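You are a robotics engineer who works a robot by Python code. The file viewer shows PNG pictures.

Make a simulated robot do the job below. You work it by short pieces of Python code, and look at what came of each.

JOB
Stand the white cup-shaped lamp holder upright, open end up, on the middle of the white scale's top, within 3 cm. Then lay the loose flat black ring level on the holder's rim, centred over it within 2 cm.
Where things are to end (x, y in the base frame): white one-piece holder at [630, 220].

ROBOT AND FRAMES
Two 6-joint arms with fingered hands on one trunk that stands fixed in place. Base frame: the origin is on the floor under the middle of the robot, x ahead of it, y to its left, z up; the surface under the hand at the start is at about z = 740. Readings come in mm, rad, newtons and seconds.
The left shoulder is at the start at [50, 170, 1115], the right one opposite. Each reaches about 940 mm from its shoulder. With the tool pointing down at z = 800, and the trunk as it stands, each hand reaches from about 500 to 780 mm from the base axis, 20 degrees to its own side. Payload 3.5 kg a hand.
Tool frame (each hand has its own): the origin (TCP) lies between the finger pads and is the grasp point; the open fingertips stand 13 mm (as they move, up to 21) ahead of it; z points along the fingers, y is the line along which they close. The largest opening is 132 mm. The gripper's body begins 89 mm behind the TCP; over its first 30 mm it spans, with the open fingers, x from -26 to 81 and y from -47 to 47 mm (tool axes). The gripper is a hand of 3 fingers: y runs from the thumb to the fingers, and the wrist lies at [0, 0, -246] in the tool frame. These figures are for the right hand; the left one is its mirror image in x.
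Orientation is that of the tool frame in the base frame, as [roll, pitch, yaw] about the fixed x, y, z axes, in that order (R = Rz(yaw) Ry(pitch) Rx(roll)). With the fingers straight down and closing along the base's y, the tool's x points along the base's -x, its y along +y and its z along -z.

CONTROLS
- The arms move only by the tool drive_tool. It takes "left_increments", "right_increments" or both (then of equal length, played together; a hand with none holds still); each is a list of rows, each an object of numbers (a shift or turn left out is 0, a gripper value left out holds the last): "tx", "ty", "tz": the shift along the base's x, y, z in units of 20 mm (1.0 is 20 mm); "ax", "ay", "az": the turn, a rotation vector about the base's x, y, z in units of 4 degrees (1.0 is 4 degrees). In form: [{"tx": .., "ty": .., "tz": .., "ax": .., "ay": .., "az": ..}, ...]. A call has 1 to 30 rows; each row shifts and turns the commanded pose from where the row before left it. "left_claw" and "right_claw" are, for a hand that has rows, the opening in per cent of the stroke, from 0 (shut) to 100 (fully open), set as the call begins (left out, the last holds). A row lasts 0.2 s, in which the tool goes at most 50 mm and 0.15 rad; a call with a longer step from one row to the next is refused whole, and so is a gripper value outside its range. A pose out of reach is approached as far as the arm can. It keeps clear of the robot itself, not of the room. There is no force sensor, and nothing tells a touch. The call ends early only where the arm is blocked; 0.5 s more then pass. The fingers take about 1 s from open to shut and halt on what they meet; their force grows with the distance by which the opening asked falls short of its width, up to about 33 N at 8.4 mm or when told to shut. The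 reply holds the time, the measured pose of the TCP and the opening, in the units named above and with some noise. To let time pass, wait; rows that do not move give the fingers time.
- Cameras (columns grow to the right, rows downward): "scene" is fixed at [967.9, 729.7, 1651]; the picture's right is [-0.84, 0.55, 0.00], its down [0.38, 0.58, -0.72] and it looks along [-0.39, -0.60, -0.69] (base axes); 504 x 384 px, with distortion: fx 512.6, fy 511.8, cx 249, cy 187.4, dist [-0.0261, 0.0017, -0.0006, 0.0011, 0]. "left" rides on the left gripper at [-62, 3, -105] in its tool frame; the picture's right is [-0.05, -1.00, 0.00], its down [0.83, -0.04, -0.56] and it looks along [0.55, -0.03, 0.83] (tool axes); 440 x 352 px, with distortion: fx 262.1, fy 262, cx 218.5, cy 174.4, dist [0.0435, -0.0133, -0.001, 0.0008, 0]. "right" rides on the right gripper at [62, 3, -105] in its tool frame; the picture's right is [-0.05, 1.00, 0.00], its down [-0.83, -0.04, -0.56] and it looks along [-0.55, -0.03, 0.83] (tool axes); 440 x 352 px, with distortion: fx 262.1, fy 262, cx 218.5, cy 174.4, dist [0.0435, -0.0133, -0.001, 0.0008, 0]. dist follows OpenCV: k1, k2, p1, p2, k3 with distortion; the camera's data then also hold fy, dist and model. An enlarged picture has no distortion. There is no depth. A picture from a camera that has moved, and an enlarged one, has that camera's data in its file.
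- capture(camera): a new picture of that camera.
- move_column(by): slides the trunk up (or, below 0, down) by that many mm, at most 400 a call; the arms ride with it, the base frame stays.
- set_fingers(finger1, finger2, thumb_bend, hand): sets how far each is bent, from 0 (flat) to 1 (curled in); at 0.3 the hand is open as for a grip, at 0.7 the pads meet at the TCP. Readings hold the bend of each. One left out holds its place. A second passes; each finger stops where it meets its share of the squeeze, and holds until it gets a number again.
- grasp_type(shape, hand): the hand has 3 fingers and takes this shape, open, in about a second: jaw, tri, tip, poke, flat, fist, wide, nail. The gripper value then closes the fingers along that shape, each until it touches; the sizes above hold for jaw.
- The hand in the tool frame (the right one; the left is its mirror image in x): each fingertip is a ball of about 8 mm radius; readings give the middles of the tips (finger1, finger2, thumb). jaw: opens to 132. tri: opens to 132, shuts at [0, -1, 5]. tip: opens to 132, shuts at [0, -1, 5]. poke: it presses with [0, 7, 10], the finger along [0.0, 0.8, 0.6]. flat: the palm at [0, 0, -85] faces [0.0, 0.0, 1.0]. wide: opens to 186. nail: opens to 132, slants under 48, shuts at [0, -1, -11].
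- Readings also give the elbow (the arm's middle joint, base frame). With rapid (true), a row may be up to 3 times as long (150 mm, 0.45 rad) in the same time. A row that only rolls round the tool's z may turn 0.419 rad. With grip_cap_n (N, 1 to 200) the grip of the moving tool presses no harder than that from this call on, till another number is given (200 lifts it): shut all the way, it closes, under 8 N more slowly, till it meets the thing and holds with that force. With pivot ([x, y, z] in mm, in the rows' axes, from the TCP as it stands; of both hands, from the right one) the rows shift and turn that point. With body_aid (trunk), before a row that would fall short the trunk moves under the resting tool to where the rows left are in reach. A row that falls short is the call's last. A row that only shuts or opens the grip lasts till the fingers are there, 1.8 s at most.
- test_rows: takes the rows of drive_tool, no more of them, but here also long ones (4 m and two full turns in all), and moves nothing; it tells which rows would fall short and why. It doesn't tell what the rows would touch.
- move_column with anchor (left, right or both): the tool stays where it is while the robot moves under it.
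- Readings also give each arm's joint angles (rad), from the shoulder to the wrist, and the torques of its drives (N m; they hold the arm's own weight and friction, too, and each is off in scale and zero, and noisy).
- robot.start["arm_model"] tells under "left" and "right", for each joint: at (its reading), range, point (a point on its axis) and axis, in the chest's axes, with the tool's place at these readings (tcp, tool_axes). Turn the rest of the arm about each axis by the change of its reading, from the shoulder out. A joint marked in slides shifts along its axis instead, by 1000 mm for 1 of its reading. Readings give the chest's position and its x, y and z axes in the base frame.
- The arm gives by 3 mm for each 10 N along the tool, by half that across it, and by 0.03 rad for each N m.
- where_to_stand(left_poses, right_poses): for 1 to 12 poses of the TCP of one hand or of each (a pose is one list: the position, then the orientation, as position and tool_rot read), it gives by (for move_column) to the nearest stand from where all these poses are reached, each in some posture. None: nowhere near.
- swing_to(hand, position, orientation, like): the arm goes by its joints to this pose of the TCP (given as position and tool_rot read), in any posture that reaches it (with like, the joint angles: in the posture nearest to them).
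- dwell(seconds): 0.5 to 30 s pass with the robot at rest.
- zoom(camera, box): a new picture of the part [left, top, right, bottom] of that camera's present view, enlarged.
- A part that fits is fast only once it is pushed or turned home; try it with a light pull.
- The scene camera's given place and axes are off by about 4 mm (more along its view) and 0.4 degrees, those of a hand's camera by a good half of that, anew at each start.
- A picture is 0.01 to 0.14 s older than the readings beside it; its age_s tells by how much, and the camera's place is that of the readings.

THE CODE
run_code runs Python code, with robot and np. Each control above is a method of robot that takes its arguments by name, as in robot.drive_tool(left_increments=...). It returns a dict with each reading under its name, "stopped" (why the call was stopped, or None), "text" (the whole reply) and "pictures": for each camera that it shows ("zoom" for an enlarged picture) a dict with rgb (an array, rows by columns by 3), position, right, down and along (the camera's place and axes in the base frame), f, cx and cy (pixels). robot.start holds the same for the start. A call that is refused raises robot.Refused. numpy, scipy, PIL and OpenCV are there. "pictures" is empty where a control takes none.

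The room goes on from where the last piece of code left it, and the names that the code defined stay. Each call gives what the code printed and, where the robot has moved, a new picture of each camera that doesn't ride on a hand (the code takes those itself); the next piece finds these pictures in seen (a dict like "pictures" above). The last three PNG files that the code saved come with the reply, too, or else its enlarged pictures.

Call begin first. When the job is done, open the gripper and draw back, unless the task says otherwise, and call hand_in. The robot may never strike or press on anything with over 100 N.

Request:
begin()

```text
The code runs in /workdir/runs/start0.
t: 0.0
left_position: [606.0, 265.0, 978.2]
left_tool_rot: [3.141, 0.002, -3.14]
left_gripper_width: 132.1
left_shape: jaw
left_bend: [0.3, 0.3, 0.3]
left_fingertips: [[-11.8, 73.7, 5.1], [11.6, 73.1, 5.1], [-0.5, -75.3, 3.8]]
left_joint angles: [0.171, 1.763, 0.0, 0.154, 0.0, -1.763, 1.4]
left_joint torques: [0.05, 12.04, -0.56, 3.32, -0.1, 0.1, -0.07]
left_elbow: [509.9, 249.3, 1205.1]
right_position: [583.3, -285.0, 984.5]
right_tool_rot: [3.141, -0.001, -3.141]
right_gripper_width: 131.9
right_shape: jaw
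right_bend: [0.3, 0.3, 0.3]
right_fingertips: [[12.2, 74.6, 4.9], [-12.1, 73.9, 4.7], [0.4, -74.6, 3.7]]
right_joint angles: [0.213, 1.78, 0.0, 0.138, 0.0, -1.78, -1.782]
right_joint torques: [-0.4, 10.1, -0.36, 6.31, 0.1, -0.05, 0.22]
right_elbow: [490.4, -264.6, 1211.7]
trunk travel left (down, up): [-600.0, 110.0]
chest position: [-0.3, -0.0, 1114.5]
chest axes: [[1.0, -0.0002, -0.0002], [0.0002, 1.0, 0.0], [0.0002, 0.0, 1.0]]
at 0 s; pictures: scene
```

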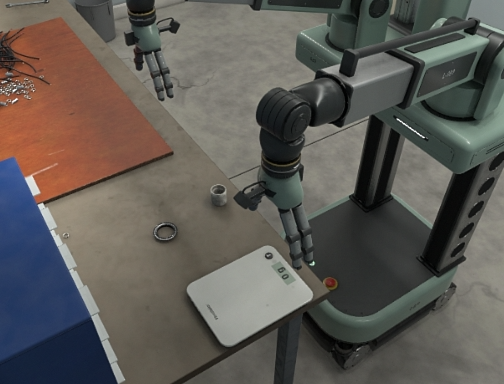

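```python
from PIL import Image
import json
print(robot.start.keys())
print(json.dumps(robot.start["arm_model"]))
def save(p,name,s=1):
    im=Image.fromarray(p['rgb'])
    if s!=1: im=im.resize((int(im.width*s),int(im.height*s)),Image.LANCZOS)
    im.save(name)
r=robot.zoom(camera='scene',box=[140,165,260,255]); z1=r['pictures']['zoom']; save(z1,'z1.png')
print({k:v for k,v in z1.items() if k!='rgb'}, z1['rgb'].shape)
L=robot.capture(camera='left')['pictures']['left']; save(L,'L.png',2)
R=robot.capture(camera='right')['pictures']['right']; save(R,'R.png',2)
print({k:v for k,v in L.items() if k!='rgb'})
```

```text
dict_keys(['stopped', 'text', 't', 'left_position', 'left_tool_rot', 'left_gripper_width', 'left_shape', 'left_bend', 'left_fingertips', 'left_joint angles', 'left_joint torques', 'left_elbow', 'right_position', 'right_tool_rot', 'right_gripper_width', 'right_shape', 'right_bend', 'right_fingertips', 'right_joint angles', 'right_joint torques', 'right_elbow', 'trunk travel left (down, up)', 'chest position', 'chest axes', 'pictures', 'arm_model'])
{"left": {"at": [0.17034, 1.76243, 0.0, 0.15307, 0.0, -1.76243, 1.4001], "range": [[-1.8675, 1.8675], [0.66323, 2.40855], [0.0, 0.0], [0.0, 0.27925], [-2.86234, 2.86234], [-2.00713, 2.00713], [-3.00197, 3.00197]], "point": [[49.8, 170.0, -129.3], [49.8, 170.0, 0.7], [340.0, 220.0, 57.9], [507.4, 248.8, 91.0], [507.4, 248.8, 91.0], [604.2, 265.4, 110.0], [604.2, 265.4, 45.0]], "axis": [[-0.0002, 0.0, 1.0], [0.1696, -0.9855, 0.0001], [0.0, 0.0, 0.0], [0.9674, 0.1665, 0.1907], [-0.9674, -0.1665, -0.1907], [0.1696, -0.9855, 0.0], [-0.0003, -0.0001, 1.0]], "slides": [false, false, false, true, false, false, false], "tcp": [604.2, 265.4, -136.3], "tool_axes": [[-1.0, 0.0002, -0.0003], [0.0002, 1.0, 0.0001], [0.0003, 0.0001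, -1.0]]}, "right": {"at": [0.21223, 1.78006, 0.0, 0.13788, 0.0, -1.77989, -1.78268], "range": [[-1.8675, 1.8675], [0.66323, 2.40855], [0.0, 0.0], [0.0, 0.27925], [-2.86234, 2.86234], [-2.00713, 2.00713], [-3.00197, 3.00197]], "point": [[49.8, -170.0, -129.3], [49.8, -170.0, 0.7], [336.6, -231.8, 63.1], [487.6, -264.3, 95.9], [487.6, -264.3, 95.9], [583.2, -284.9, 116.7], [583.2, -284.9, 51.7]], "axis": [[0.0002, 0.0, -1.0], [-0.2106, -0.9776, 0.0], [0.0, 0.0, 0.0], [0.9562, -0.206, 0.2079], [0.9562, -0.206, 0.2079], [-0.2106, -0.9776, 0.0], [0.0003, 0.0, -1.0]], "slides": [false, false, false, true, false, false, false], "tcp": [583.3, -284.9, -129.7], "tool_axes": [[-1.0, 0.0003, -0.0003], [0.0003, 1.0, 0.0], [0.0003, 0.0, -1.0]]}}
{'position': array([ 967.9,  729.7, 1651. ]), 'right': array([-0.8362,  0.5484,  0.    ]), 'down': array([ 0.381 ,  0.581 , -0.7193]), 'along': array([-0.3944, -0.6014, -0.6947]), 'f': 2147.3, 'cx': 457.8, 'cy': 96.2, 'age_s': 0.09} (383, 504, 3)
{'position': array([ 666.9,  267.7, 1080.7]), 'right': array([ 0.0506, -0.9987,  0.001 ]), 'down': array([-0.8304, -0.0415,  0.5555]), 'along': array([-0.5548, -0.0289, -0.8315]), 'f': 262.1, 'cx': 218.5, 'cy': 174.4, 'fy': 262.0, 'dist': array([ 0.0435, -0.0133, -0.001 ,  0.0008,  0.    ]), 'model': 'radial', 'age_s': 0.091}
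at 0 s; pictures: z1.png, L.png, R.png
```

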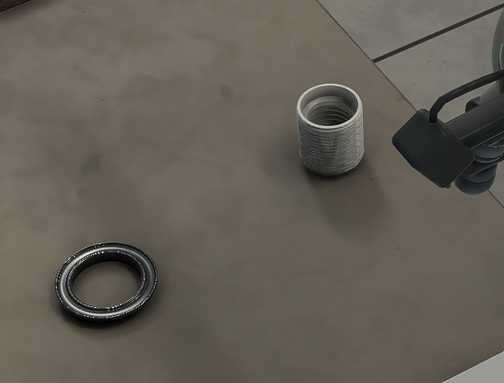

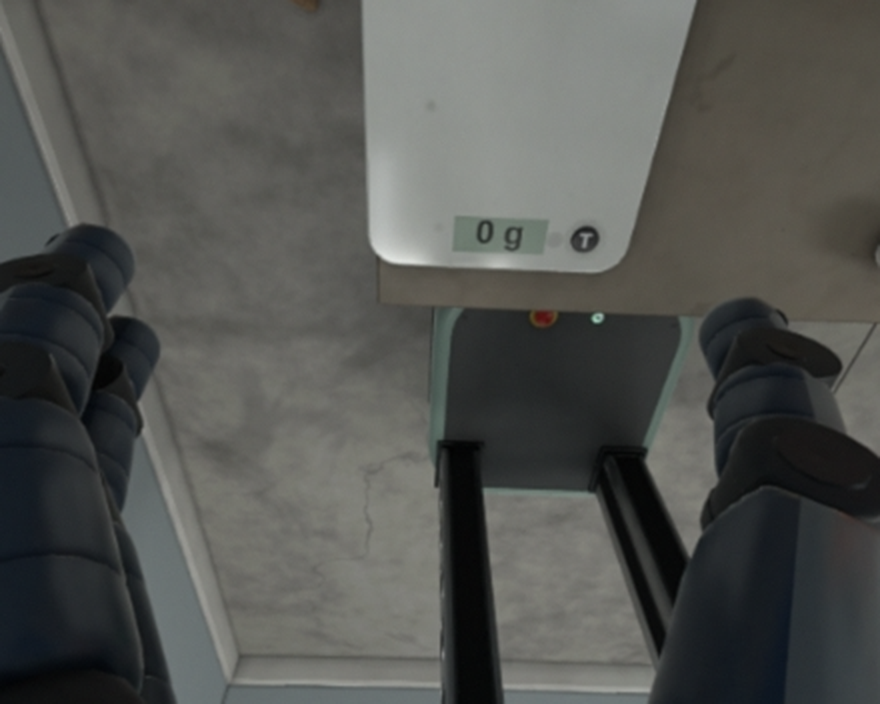

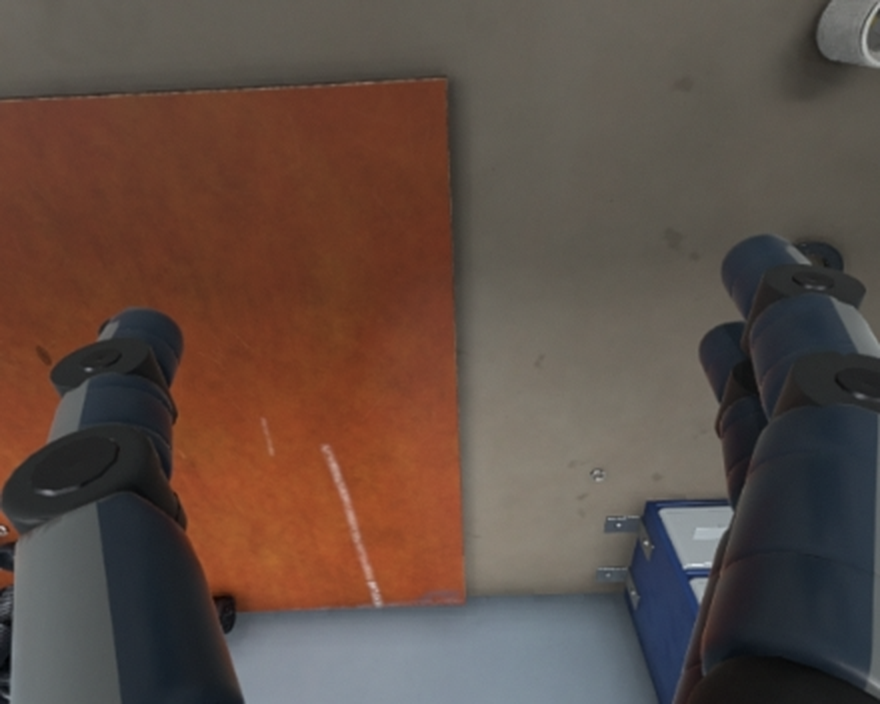

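```python
import cv2
from scipy.spatial.transform import Rotation as Rot
def ray(p,u,v):
    if 'dist' in p and p['dist'] is not None:
        K=np.array([[p['f'],0,p['cx']],[0,p.get('fy',p['f']),p['cy']],[0,0,1.]])
        x,y=cv2.undistortPoints(np.array([[[u,v]]],float),K,np.array(p['dist'],float))[0,0]
    else:
        x=(u-p['cx'])/p['f']; y=(v-p['cy'])/p.get('fy',p['f'])
    d=np.array(p['along'])+x*np.array(p['right'])+y*np.array(p['down'])
    return np.array(p['position'],float), d/np.linalg.norm(d)
def atz(p,u,v,z):
    o,d=ray(p,u,v); return o+d*(z-o[2])/d[2]
def proj(p,P):
    P=np.atleast_2d(P)-np.array(p['position'])
    c=np.stack([P@np.array(p['right']),P@np.array(p['down']),P@np.array(p['along'])],1)
    K=np.array([[p['f'],0,p['cx']],[0,p.get('fy',p['f']),p['cy']],[0,0,1.]])
    dist=np.array(p['dist'],float) if p.get('dist') is not None else np.zeros(5)
    return cv2.projectPoints(c.astype(float),np.zeros(3),np.zeros(3),K,dist)[0][:,0]
def tri(obs):
    A=np.zeros((3,3));b=np.zeros(3)
    for p,u,v in obs:
        o,d=ray(p,u,v); M=np.eye(3)-np.outer(d,d); A+=M;b+=M@o
    X=np.linalg.solve(A,b)
    return X,[float(np.linalg.norm(np.cross(X-ray(p,u,v)[0],ray(p,u,v)[1]))) for p,u,v in obs]
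print('ring',atz(z1,107,281,745), atz(z1,55,285,745),atz(z1,159,278,745))
print('holder base',atz(z1,332,157,740))
for z in (780,790,800): print('top',atz(z1,329,106,z),atz(z1,297,106,z),atz(z1,361,106,z))
S=robot.start['pictures']['scene']
for uv in [(185,288),(270,243),(316,295),(226,349)]: print(atz(S,*uv,760))
r=robot.zoom(camera='scene',box=[195,172,245,212]); z2=r['pictures']['zoom']; save(z2,'z2.png',2)
r=robot.zoom(camera='scene',box=[140,212,190,252]); z3=r['pictures']['zoom']; save(z3,'z3.png',2)
r=robot.zoom(camera='scene',box=[170,230,340,360]); z4=r['pictures']['zoom']; save(z4,'z4.png',2)
```

```text
ring [698.4697196  -37.85629574 745.        ] [723.99976991 -51.08015163 745.        ] [673.19263776 -23.92669314 745.        ]
holder base [541.5877212  -56.46083493 740.        ]
top [540.49554942 -58.5153911  780.        ] [556.04592406 -68.71369946 780.        ] [524.94517478 -48.31708274 780.        ]
top [545.40260396 -49.46584585 790.        ] [560.77444388 -59.54706686 790.        ] [530.03076405 -39.38462484 790.        ]
top [550.30965851 -40.4163006  800.        ] [565.50296369 -50.38043426 800.        ] [535.11635332 -30.45216695 800.        ]
[739.18140507 137.82578301 760.        ]
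[521.46713525 135.08522037 760.        ]
[521.89792686 300.84662007 760.        ]
[740.01018974 302.747519   760.        ]
at 0 s; pictures: z2.png, z3.png, z4.png
```

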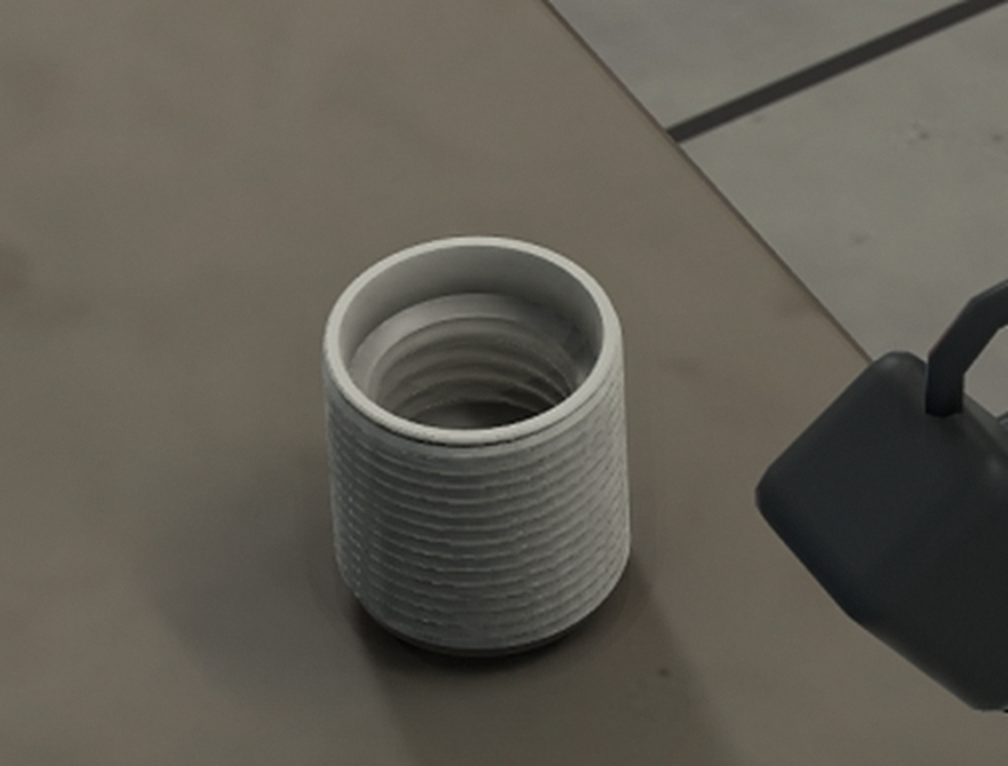

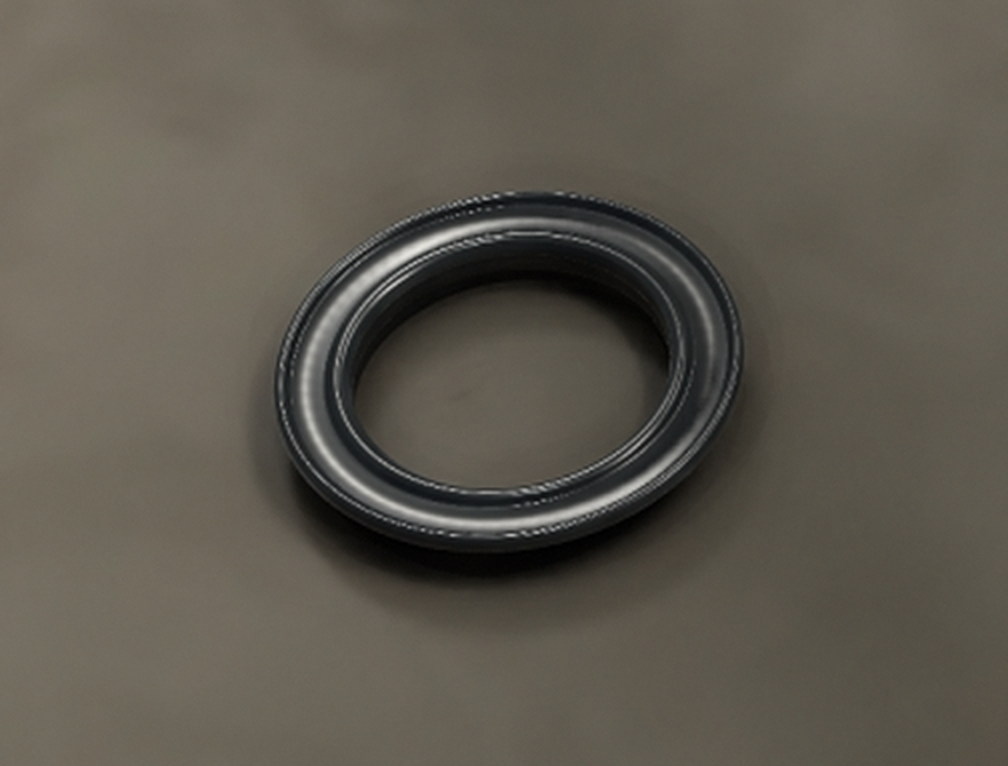

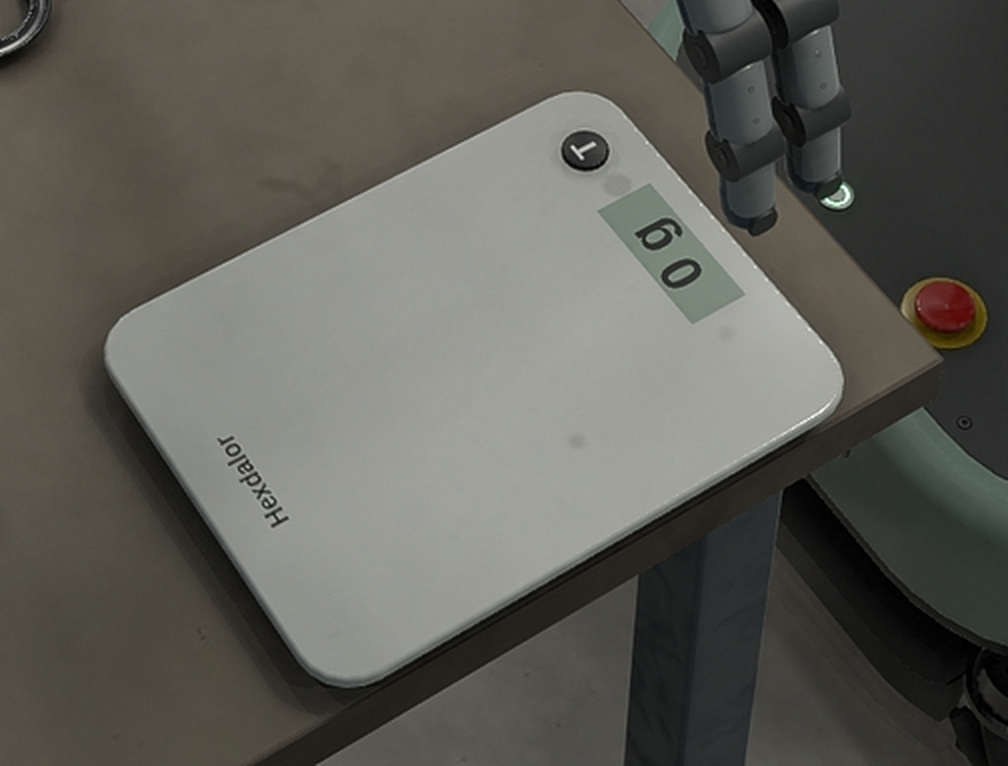

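```python
st={'last':robot.start}
def RM(rpy): return Rot.from_euler('xyz',rpy).as_matrix()
def Rdown(yawdeg=0):
    return Rot.from_euler('z',yawdeg,degrees=True).as_matrix()@np.diag([-1.,1,-1])
def pose(h='left'):
    r=st['last']; return np.array(r[h+'_position'],float), RM(r[h+'_tool_rot'])
def show(r,h='left'):
    print('t',r['t'],'pos',r[h+'_position'],'rot',r[h+'_tool_rot'],'w',r[h+'_gripper_width'],'stopped',r['stopped'])
def rows_for(dp,rv,step=25,astep=6,ease=True):
    n=int(max(1,np.ceil(np.linalg.norm(dp)/step),np.ceil(np.degrees(np.linalg.norm(rv))/astep)))
    w=np.ones(n)
    if ease and n>=2: w=np.array([.5]+[1]*(n-1)+[.5])
    w=w/w.sum()
    d=np.degrees(rv)/4
    return [dict(tx=float(dp[0]*k/20),ty=float(dp[1]*k/20),tz=float(dp[2]*k/20),ax=float(d[0]*k),ay=float(d[1]*k),az=float(d[2]*k)) for k in w]
def drive(rows,h='left',**kw):
    for i in range(0,len(rows),30):
        r=robot.drive_tool(**{h+'_increments':rows[i:i+30]},**kw); st['last']=r
        if r['stopped']: break
    show(r,h); return r
def goto(P,Rt=None,h='left',step=25,astep=6,test=False,**kw):
    p,Rc=pose(h)
    rv=np.zeros(3) if Rt is None else Rot.from_matrix(Rt@Rc.T).as_rotvec()
    rows=rows_for(np.array(P,float)-p,rv,step,astep)
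    if test: 
        r=robot.test_rows(**{h+'_increments':rows[:30]}); print(r['text']); return r
    return drive(rows,h,**kw)
def rel(dp,h='left',step=25,**kw):
    return drive(rows_for(np.array(dp,float),np.zeros(3),step),h,**kw)
def cap(c='left'): return robot.capture(camera=c)['pictures'][c]
def zm(c,box): return robot.zoom(camera=c,box=[int(b) for b in box])['pictures']['zoom']
def zat(c,P,half=40):
    p=cap(c); u,v=proj(p,P)[0]; H,W=p['rgb'].shape[:2]
    hw=half; hh=half*H/W
    u=np.clip(u,hw,W-hw); v=np.clip(v,hh,H-hh)
    return zm(c,[round(u-hw),round(v-hh),round(u+hw),round(v+hh)])
goto([610,-52,900],Rdown(0),test=True)
goto([606,-52,960],Rdown(0))
goto([610,-52,890],Rdown(0))
A=cap(); save(A,'A.png',2)
Az=zat('left',[542,-56,770],55); save(Az,'Az.png',2)
```

```text
every row is in reach
left fingertips at the last pose, as now bent (base frame): [[621.0, 23.0, 894.0], [597.0, 23.0, 894.0], [608.0, -126.0, 895.0]]
t 4.2 pos [606.3, -50.4, 959.1] rot [3.141, 0.002, -3.14] w 132.1 stopped None
t 5.5 pos [608.5, -51.6, 890.1] rot [3.141, 0.002, -3.14] w 132.1 stopped None
at 6 s; pictures: scene, A.png, Az.png
```

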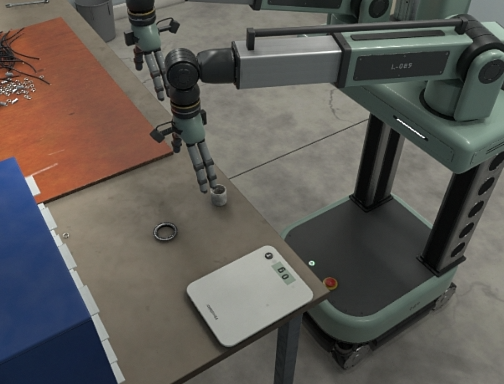

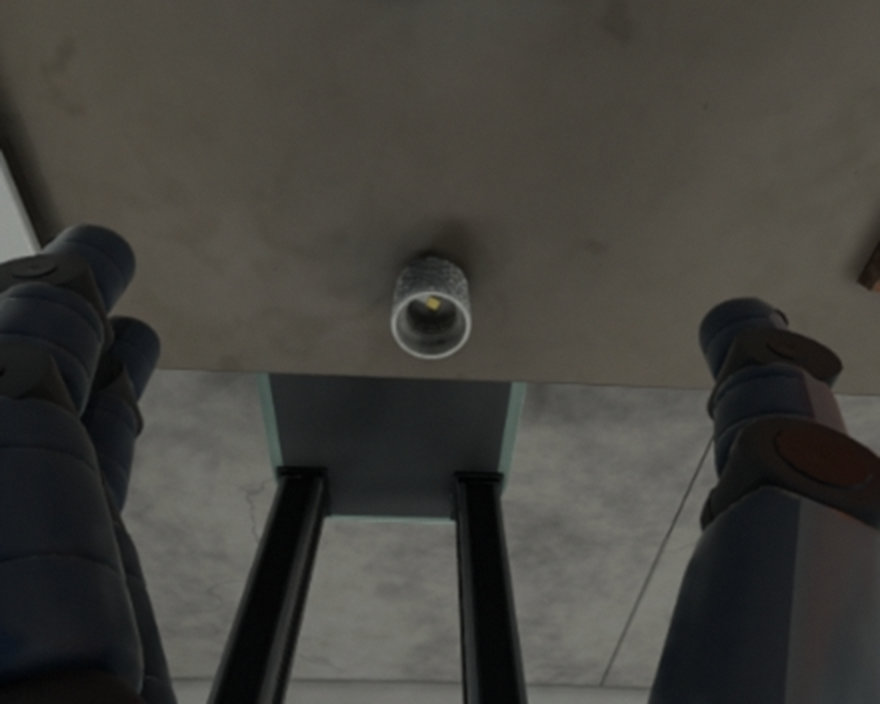

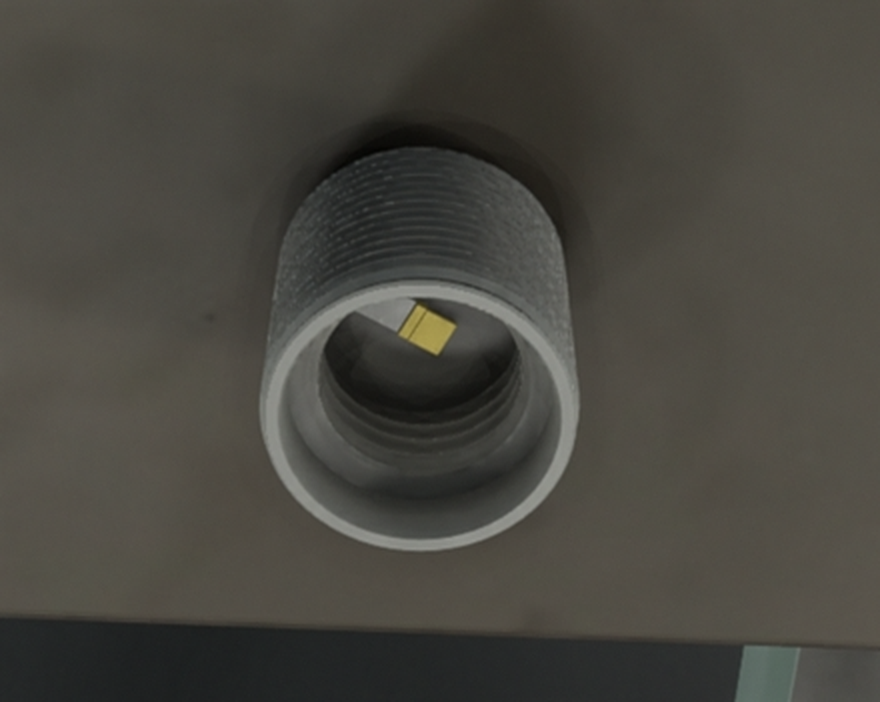

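```python
X,e=tri([(Az,420/2-.25,416/2-.25),(z2,473/2-.25,340/2-.25)]); print(X,e)
for u,v in [(260,412),(580,412),(420,281),(420,551),(280,412),(562,412)]: print(atz(Az,u/2-.25,v/2-.25,X[2]))
goto([700,-45,890],Rdown(0))
B=cap(); save(B,'B.png',2)
Bz=zat('left',[542,-56,770],45); save(Bz,'Bz.png',2)
Bz2=zat('left',[698,-38,745],55); save(Bz2,'Bz2.png',2)
```

```text
[542.77904446 -53.35388453 785.83093439] [0.42604372971631493, 0.4260437297163321]
[541.86543691 -34.62221816 785.83093439]
[543.79755137 -72.13163011 785.83093439]
[560.038166   -52.61899189 785.83093439]
[522.9790621  -54.2564489  785.83093439]
[541.98622231 -36.96710477 785.83093439]
[543.68889552 -70.0222224  785.83093439]
t 7.1 pos [697.5, -44.4, 889.9] rot [3.14, -0.008, 3.135] w 132.1 stopped None
at 7 s; pictures: scene, B.png, Bz.png, Bz2.png
```

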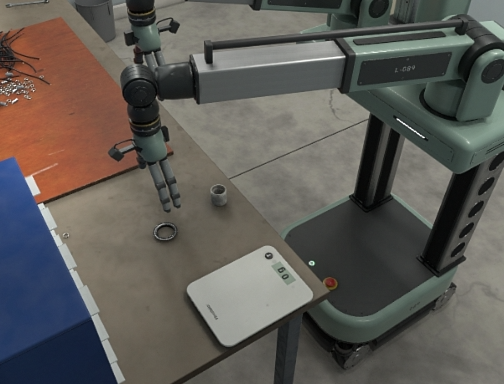

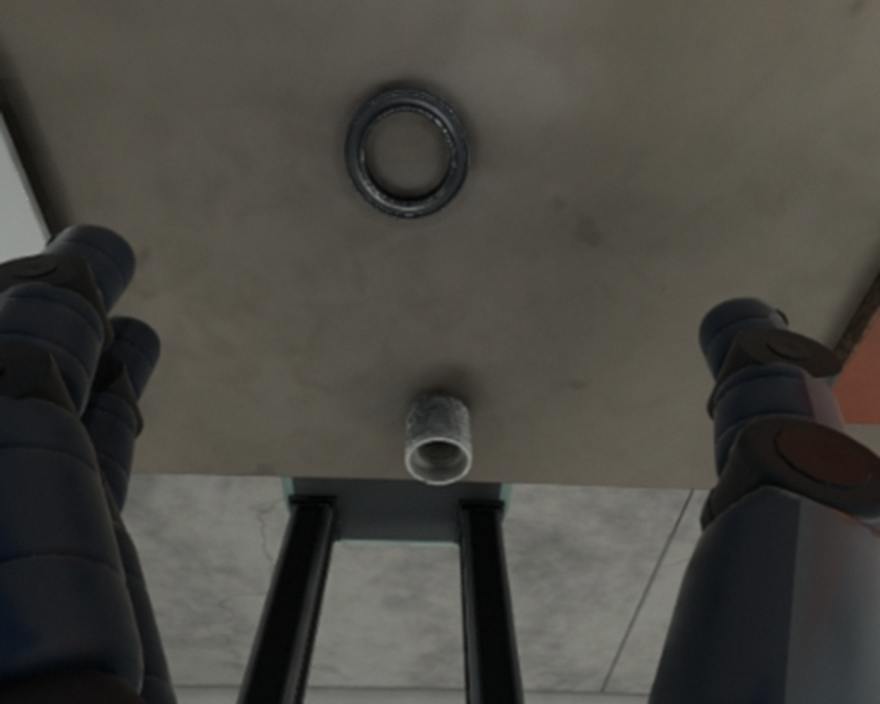

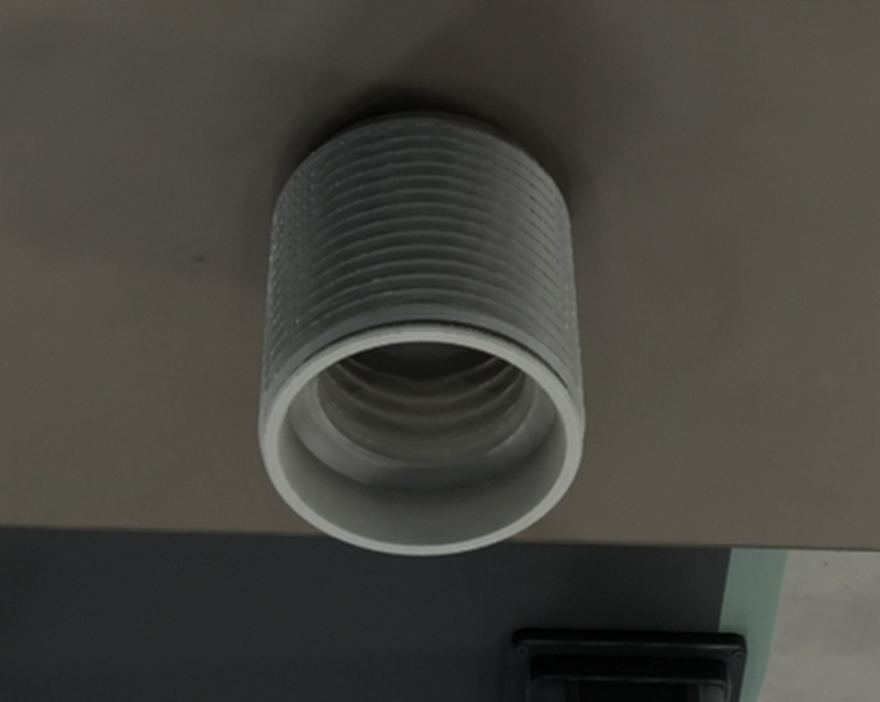

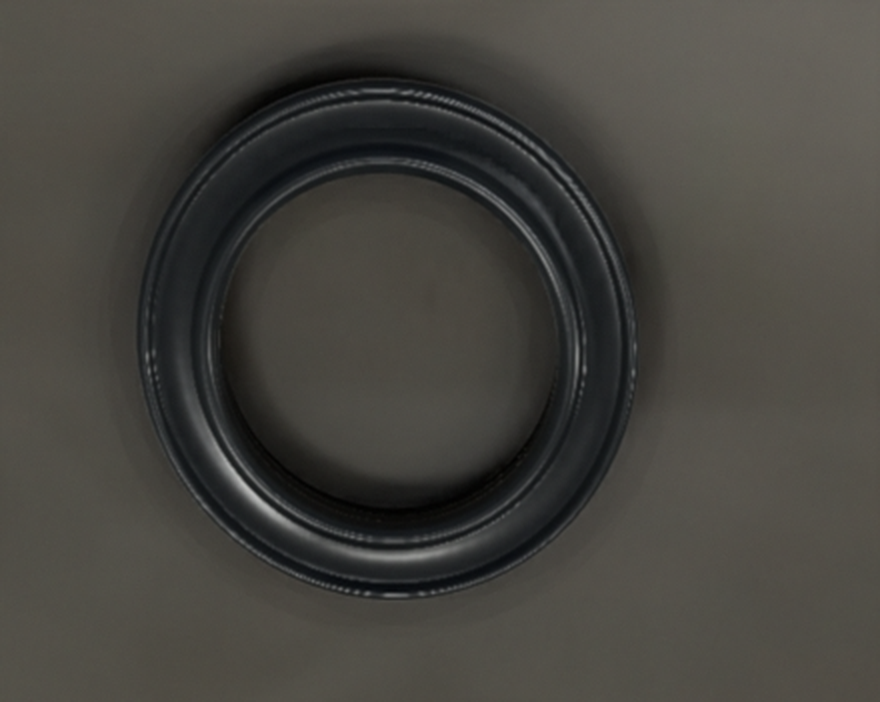

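```python
def h2(u,v): return (u/2-.25,v/2-.25)
print('rim A,B',tri([(Az,*h2(420,414)),(Bz,*h2(421,439))]))
print('rim all',tri([(Az,*h2(420,414)),(Bz,*h2(421,439)),(z2,*h2(473,340))]))
Xr,e=tri([(Bz2,*h2(388,346)),(z3,*h2(510,363))]); print('ring',Xr,e)
def circfit(P):
    P=np.array(P)[:,:2]; A_=np.c_[2*P,np.ones(len(P))]; s=np.linalg.lstsq(A_,(P**2).sum(1),rcond=None)[0]
    r=np.sqrt(s[2]+s[0]**2+s[1]**2); return s[:2],2*r,np.std(np.linalg.norm(P-s[:2],axis=1))
for z in (745,750,755):
    print(z,'outer',circfit([atz(Bz2,*h2(*q),z) for q in [(138,335),(638,345),(385,77),(392,600),(210,155),(565,520)]]),
      'inner',circfit([atz(Bz2,*h2(*q),z) for q in [(220,335),(562,345),(385,172),(270,217),(510,222)]]))
    print(z,'scene outer',circfit([atz(z3,*h2(*q),z) for q in [(275,390),(745,348),(530,191),(480,545)]]))
# table spot
print('spot',tri([(Az,*h2(209,317)),(Bz,*h2(199,258)),(z2,*h2(663,672))]))
print('spot',tri([(Az,*h2(209,317)),(Bz,*h2(199,258))]))
print('spot2',tri([(A,*h2(596,245)),(B,*h2(577,384))]))
r=robot.zoom(camera='scene',box=[150,218,182,246]); z5=r['pictures']['zoom']; 
im=np.clip((z5['rgb']/255.)**0.5*255,0,255).astype(np.uint8); Image.fromarray(im).resize((im.shape[1]*2,im.shape[0]*2),Image.LANCZOS).save('z5.png')
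```

```text
rim A,B (array([540.54766242, -53.6178407 , 782.46905761]), [0.17462281532139245, 0.17462281532139945])
rim all (array([542.75582902, -53.59565168, 785.14174641]), [0.5611319224488608, 0.4160740693172001, 0.20411551877243347])
ring [700.33771049 -32.45653948 752.83691168] [0.15879859988088227, 0.15879859988075237]
745 outer (array([697.11583202, -32.07405749]), np.float64(57.40705281252537), np.float64(0.3331951461266538)) inner (array([697.17722815, -32.48946684]), np.float64(39.414058953994385), np.float64(0.10462440654281521))
745 scene outer (array([698.26124268, -38.77238647]), np.float64(57.38662028193819), np.float64(0.042922588048921406))
750 outer (array([698.40054315, -32.3047609 ]), np.float64(56.257992508059836), np.float64(0.32652590781351903)) inner (array([698.46071038, -32.71185541]), np.float64(38.625146645075354), np.float64(0.10253024308121701))
750 scene outer (array([699.7493153 , -34.53136889]), np.float64(57.0699170794982), np.float64(0.04268570842390765))
755 outer (array([699.68525427, -32.53546432]), np.float64(55.108932203533435), np.float64(0.31985666950039415)) inner (array([699.7441926 , -32.93424399]), np.float64(37.83623433611946), np.float64(0.1004360796196362))
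755 scene outer (array([701.23738791, -30.2903513 ]), np.float64(56.75321387706633), np.float64(0.04244882879884232))
spot (array([532.91744793, -24.87127958, 744.64935684]), [1.1162517714057427, 0.2849366771288472, 0.9034693058318365])
spot (array([529.54766551, -24.50914236, 740.70917013]), [0.2782488973626838, 0.2782488973626745])
spot2 (array([ 567.39959359, -136.91159488,  740.81618147]), [0.2316281386514628, 0.23162813865146015])
at 7 s; pictures: z5.png
```

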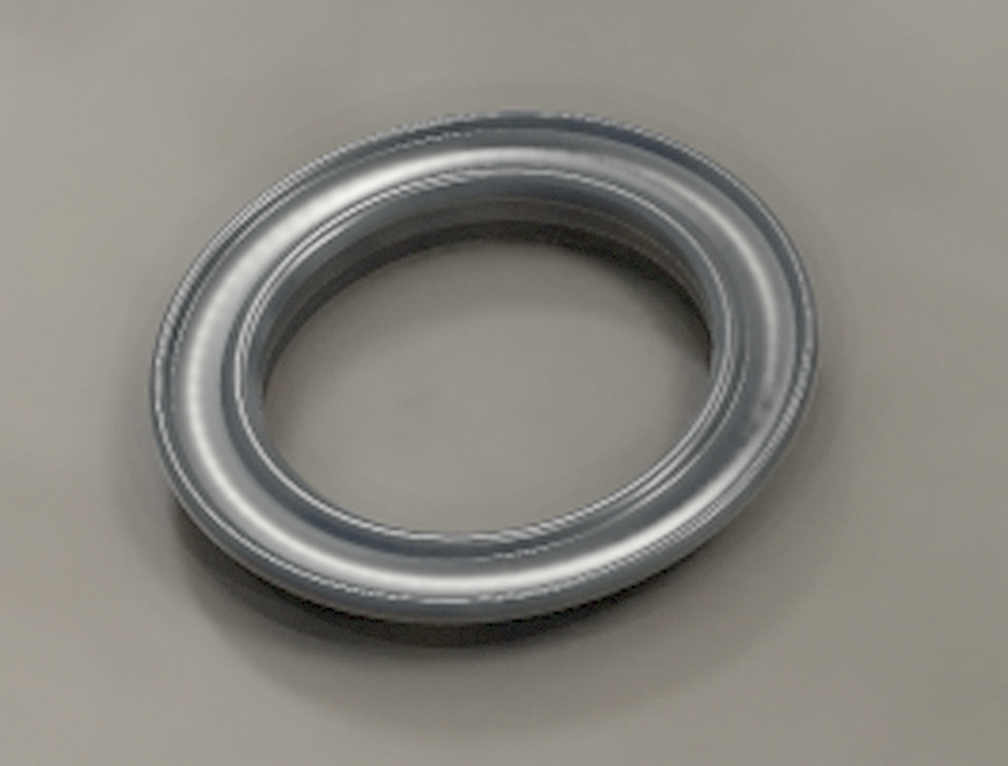

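```python
goto([541,-53.6,870],Rdown(0))
for c in (70,55,43,30,20,55):
    r=robot.drive_tool(left_increments=[{}]*3,left_claw=c); st['last']=r
    print(c,r['left_gripper_width'],r['left_fingertips'],r['left_bend'],r['left_position'])
C=cap(); save(C,'C.png',2)
Cz=zat('left',[541,-53.6,775],70); save(Cz,'Cz.png',2)
```

```text
t 9.3 pos [543.7, -52.8, 870.5] rot [3.139, 0.0, -3.138] w 132.1 stopped None
70 90.9 [[-11.6, 52.5, 5.9], [11.6, 52.8, 5.5], [-0.1, -52.9, 3.2]] [0.42, 0.42, 0.43] [543.7, -52.8, 870.5]
55 71.8 [[-12.5, 44.0, 5.4], [11.8, 44.0, 5.2], [-0.5, -44.8, 3.5]] [0.48, 0.48, 0.48] [543.7, -52.8, 870.5]
43 56.3 [[-12.4, 36.1, 4.7], [11.7, 35.6, 4.9], [-0.5, -37.8, 4.7]] [0.53, 0.53, 0.53] [543.7, -52.8, 870.5]
30 38.6 [[-12.4, 27.4, 5.5], [12.7, 26.8, 4.5], [0.8, -28.8, 4.5]] [0.58, 0.58, 0.58] [543.7, -52.8, 870.4]
20 26.1 [[-11.7, 19.5, 5.1], [11.7, 20.3, 4.9], [-0.3, -20.9, 4.7]] [0.63, 0.63, 0.62] [543.7, -52.8, 870.4]
55 72.0 [[-12.3, 43.5, 5.0], [11.8, 44.3, 5.1], [-0.1, -45.2, 4.3]] [0.48, 0.48, 0.48] [543.7, -52.8, 870.4]
at 18 s; pictures: scene, C.png, Cz.png
```

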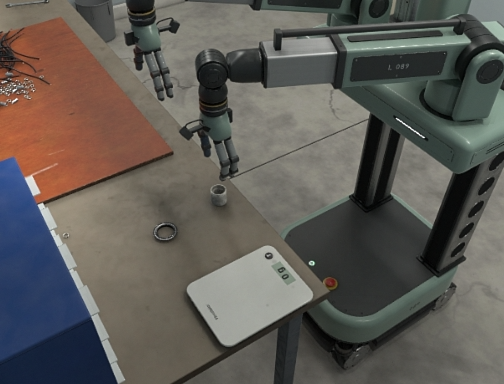

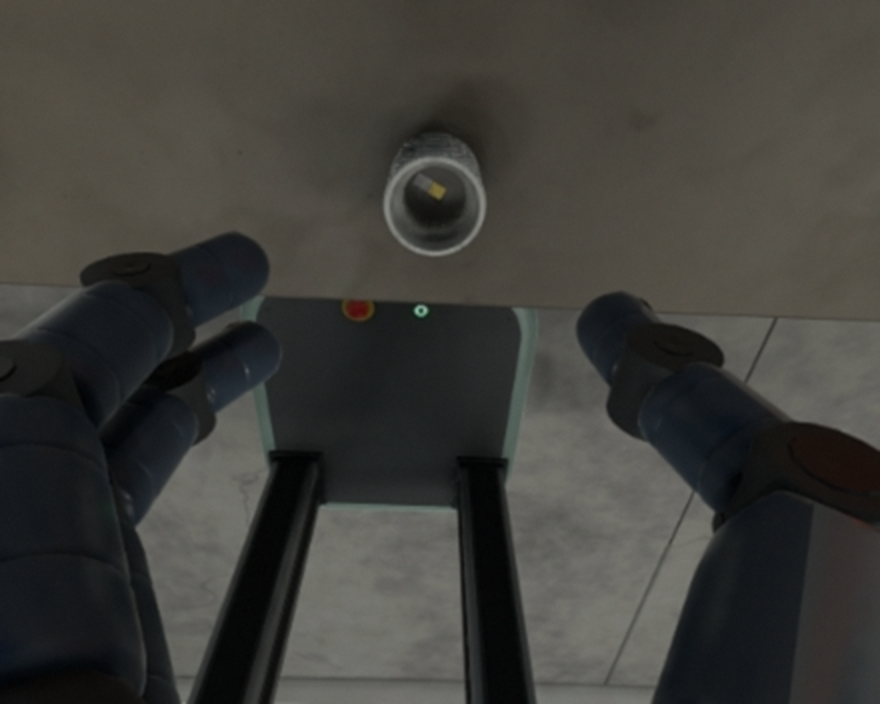

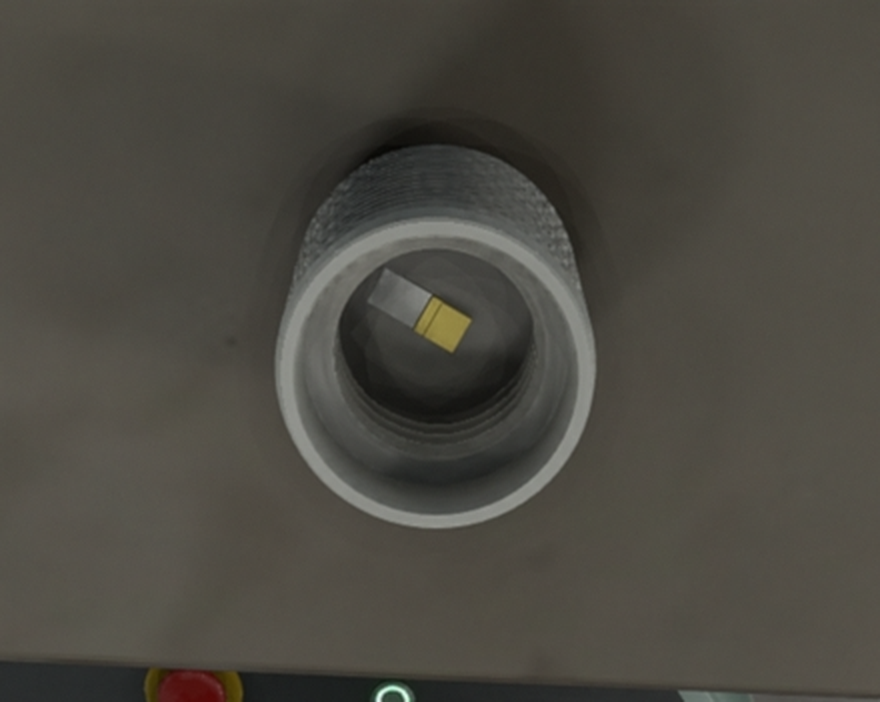

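```python
from scipy.ndimage import map_coordinates, gaussian_filter
from scipy.optimize import least_squares
def edges(p,c,rad,sign,band=1.5,angs=None,Rm=np.eye(3),minc=0.0):
    g=gaussian_filter(p['rgb'].astype(float).mean(2),0.7)
    angs=np.radians(np.arange(0,360,6)) if angs is None else np.radians(angs)
    out=[]
    rs=np.linspace(rad-band,rad+band,61)
    for a in angs:
        P=np.array(c)+np.outer(rs,Rm@np.array([np.cos(a),np.sin(a),0]))
        uv=proj(p,P)
        if uv.min()<1 or uv[:,0].max()>g.shape[1]-2 or uv[:,1].max()>g.shape[0]-2: continue
        val=map_coordinates(g,[uv[:,1],uv[:,0]],order=3)
        d=np.gradient(val,rs)*sign; i=int(np.argmax(d))
        if 0<i<60 and d[i]>minc: out.append(uv[i])
    return np.array(out)
def fitcirc(obs,c0,r0,fixz=None,fixr=None):
    def un(x): return np.array([x[0],x[1],x[2] if fixz is None else fixz]), (x[3] if fixr is None else fixr)
    def f(x):
        c,r=un(x); res=[]
        for p,E in obs:
            for u,v in E: res.append(np.linalg.norm(atz(p,u,v,c[2])[:2]-c[:2])-r)
        return np.array(res)
    s=least_squares(f,[*c0,r0],loss='soft_l1',f_scale=0.2); c,r=un(s.x)
    return c.round(2),round(float(r),2),round(float(np.median(abs(s.fun))),3)
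obs=[]
for p,cc in ((Az,(420,414)),(Bz,(421,439)),(Cz,(436,371))):
    c=atz(p,*h2(*cc),783)
    Ei=edges(p,c,16.8,+1,1.2); Eo=edges(p,c,18.9,-1,1.2)
    print(fitcirc([(p,Ei)],c,16.8,fixz=783),fitcirc([(p,Eo)],c,18.9,fixz=783)); obs.append((p,Ei))
print(fitcirc(obs,[541,-53.6,783],16.8))
goto([541,-53.6,815],Rdown(0))
D=cap(); save(D,'D.png',2)
Dz=zat('left',[541,-53.6,778],70); save(Dz,'Dz.png',2)
c=np.array([541,-53.6,783.]); Ei=edges(Dz,c,16.8,+1,2); print(fitcirc([(Dz,Ei)],c,16.8,fixz=783)); obs.append((Dz,Ei))
print(fitcirc(obs,[541,-53.6,783],16.8))
```

```text
(array([539.68, -53.39, 783.  ]), 16.89, 0.022) (array([539.88, -53.41, 783.  ]), 18.8, 0.049)
(array([539.89, -53.91, 783.  ]), 16.9, 0.023) (array([540.32, -53.86, 783.  ]), 18.93, 0.095)
(array([539.55, -53.24, 783.  ]), 16.83, 0.026) (array([540.12, -53.16, 783.  ]), 19.04, 0.123)
(array([539.4 , -53.47, 782.52]), 16.91, 0.156)
t 19.1 pos [542.3, -56.9, 814.9] rot [3.141, 0.007, -3.141] w 72.0 stopped None
(array([540.17, -51.73, 783.  ]), 16.63, 0.107)
(array([539.5 , -53.38, 782.58]), 16.86, 0.158)
at 19 s; pictures: scene, D.png, Dz.png
```

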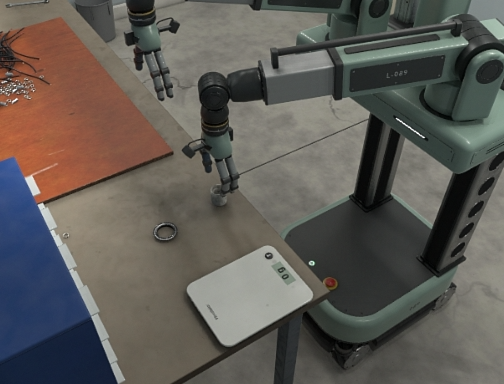

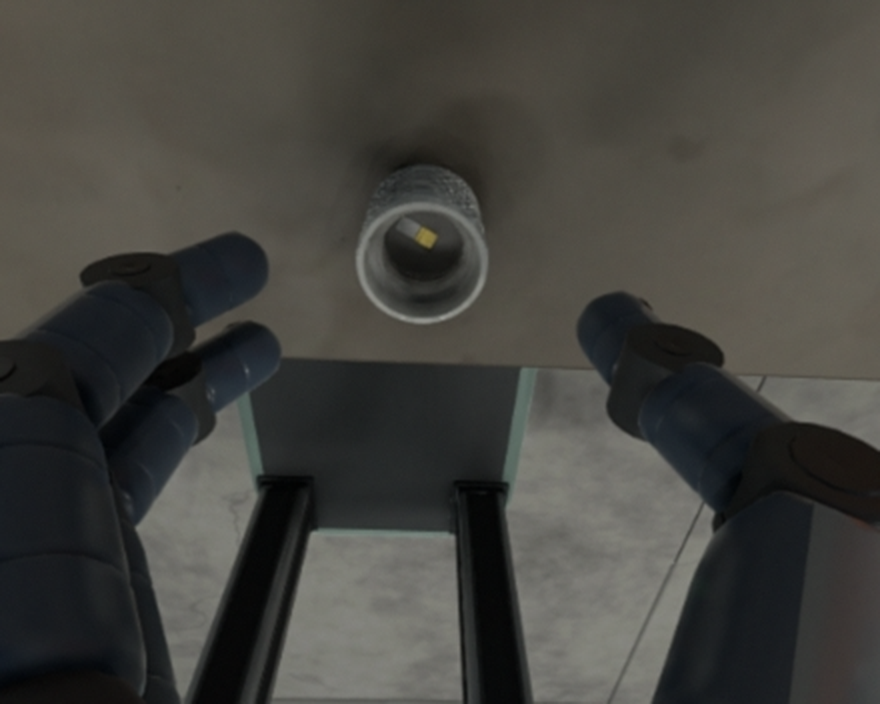

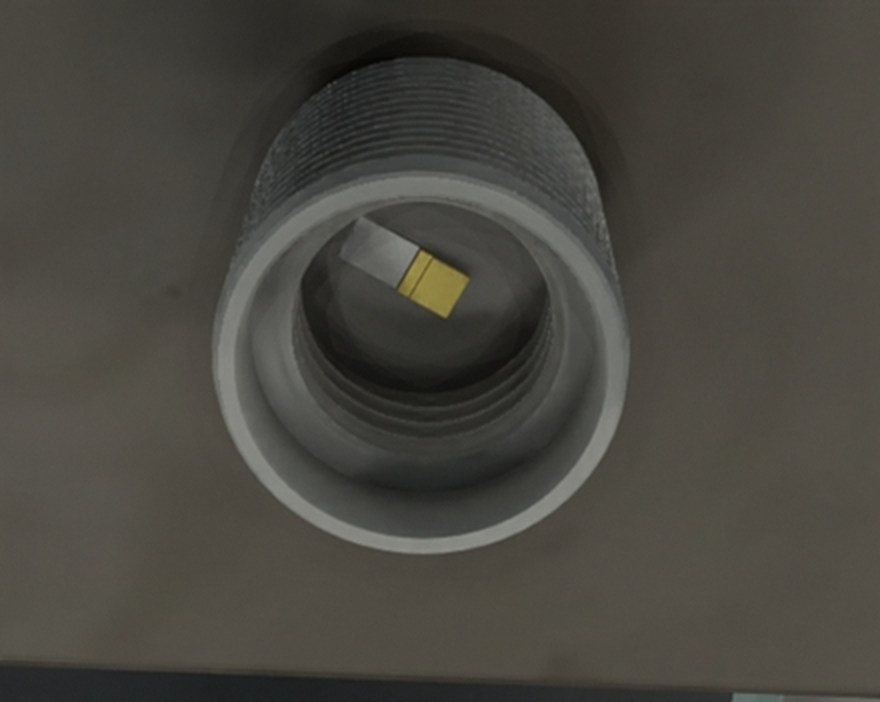

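```python
def tips(h='left'):
    p,Rc=pose(h); return p+np.array(st['last'][h+'_fingertips'])@Rc.T
print(proj(D,tips())*2+.5)
goto([540,-53,790],None,step=12)
goto([540,-53,769],None,step=10)
r=robot.dwell(seconds=0.5); st['last']=r; show(r)
E=cap(); save(E,'E.png',2)
Ez=zat('left',[541,-53.6,778],90); 
c=np.array([540,-53,782.5]); Ei=edges(Ez,c,16.85,+1,2); print(fitcirc([(Ez,Ei)],c,16.8,fixz=782.5),fitcirc([(Ez,Ei)],c,16.8,fixr=16.87)); save(Ez,'Ez.png',2)
Sz=zat('scene',[541,-53.6,778],40); save(Sz,'Sz.png',2)
```

```text
[[250.06523504 250.52509946]
 [261.39483107 341.03193828]
 [630.37535789 316.81838572]]
t 20.3 pos [538.0, -52.6, 792.5] rot [-3.14, 0.005, -3.141] w 72.0 stopped None
t 21.6 pos [541.6, -52.0, 767.7] rot [-3.14, 0.005, -3.141] w 72.0 stopped None
t 22.1 pos [541.4, -51.8, 767.5] rot [-3.14, 0.005, -3.141] w 72.0 stopped None
(array([539.88, -54.27, 782.5 ]), 16.83, 0.06) (array([539.75, -54.28, 782.31]), 16.87, 0.061)
at 22 s; pictures: scene, E.png, Ez.png, Sz.png
```

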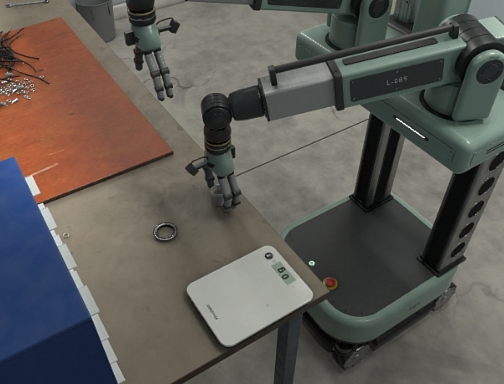

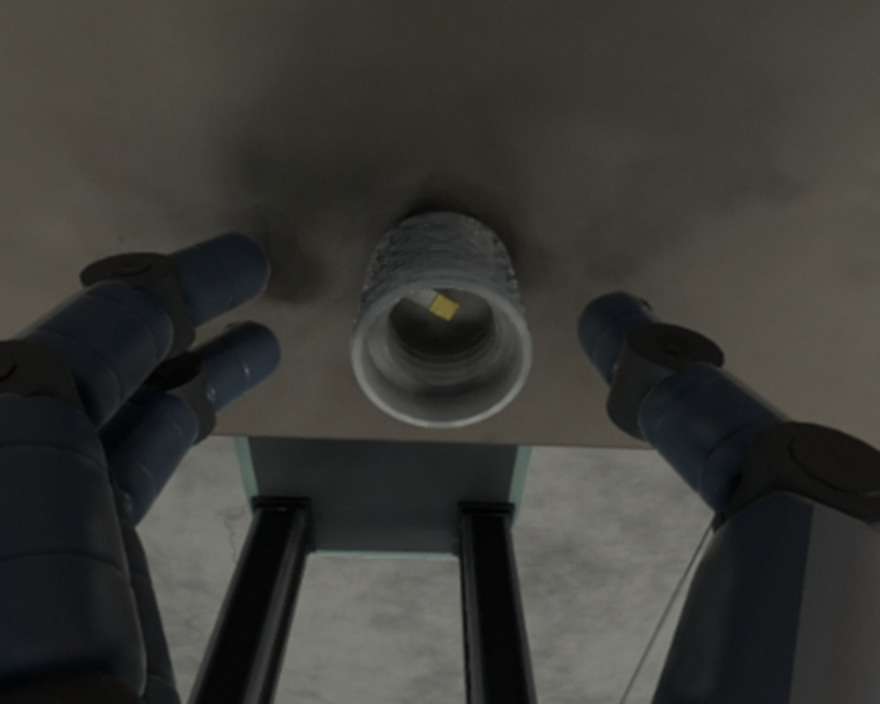

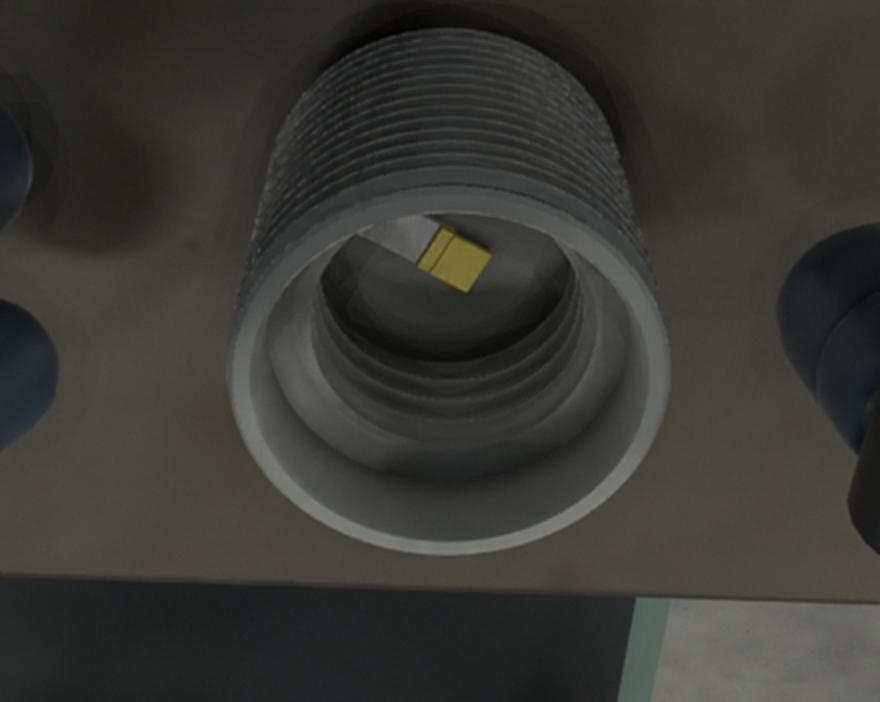

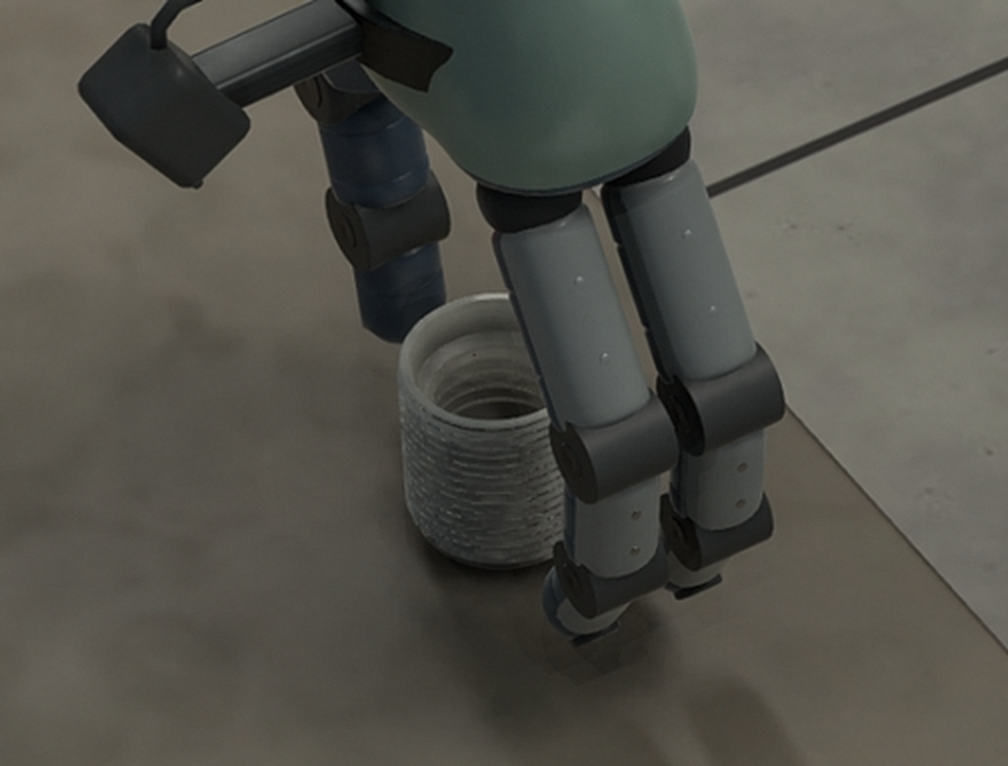

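```python
rel([1,-4.5,0])
r=drive([{}]*3,left_claw=38)
print(r['left_fingertips'])
F=cap(); save(F,'F.png',2)
Fz=zat('left',[541,-53.6,768],95); save(Fz,'Fz.png',2)
print(proj(Fz,tips())*2+.5)
c=np.array([540,-54,782.5]); Ei=edges(Fz,c,16.85,+1,2); print(fitcirc([(Fz,Ei)],c,16.8,fixz=782.5),fitcirc([(Fz,Ei)],c,16.8,fixr=16.87))
```

```text
t 22.7 pos [541.2, -57.0, 766.0] rot [-3.14, 0.005, -3.141] w 72.0 stopped None
t 24.1 pos [541.2, -57.2, 766.0] rot [-3.14, 0.005, -3.141] w 50.3 stopped None
[[-11.6, 32.8, 5.7], [11.1, 33.5, 5.5], [-0.1, -33.9, 3.9]]
[[150.30181532 193.28794512]
 [164.61953559 386.18271825]
 [801.47462851 333.14201666]]
(array([540.6 , -52.93, 782.5 ]), 16.74, 0.094) (array([540.12, -52.91, 781.82]), 16.87, 0.096)
at 24 s; pictures: scene, F.png, Fz.png
```

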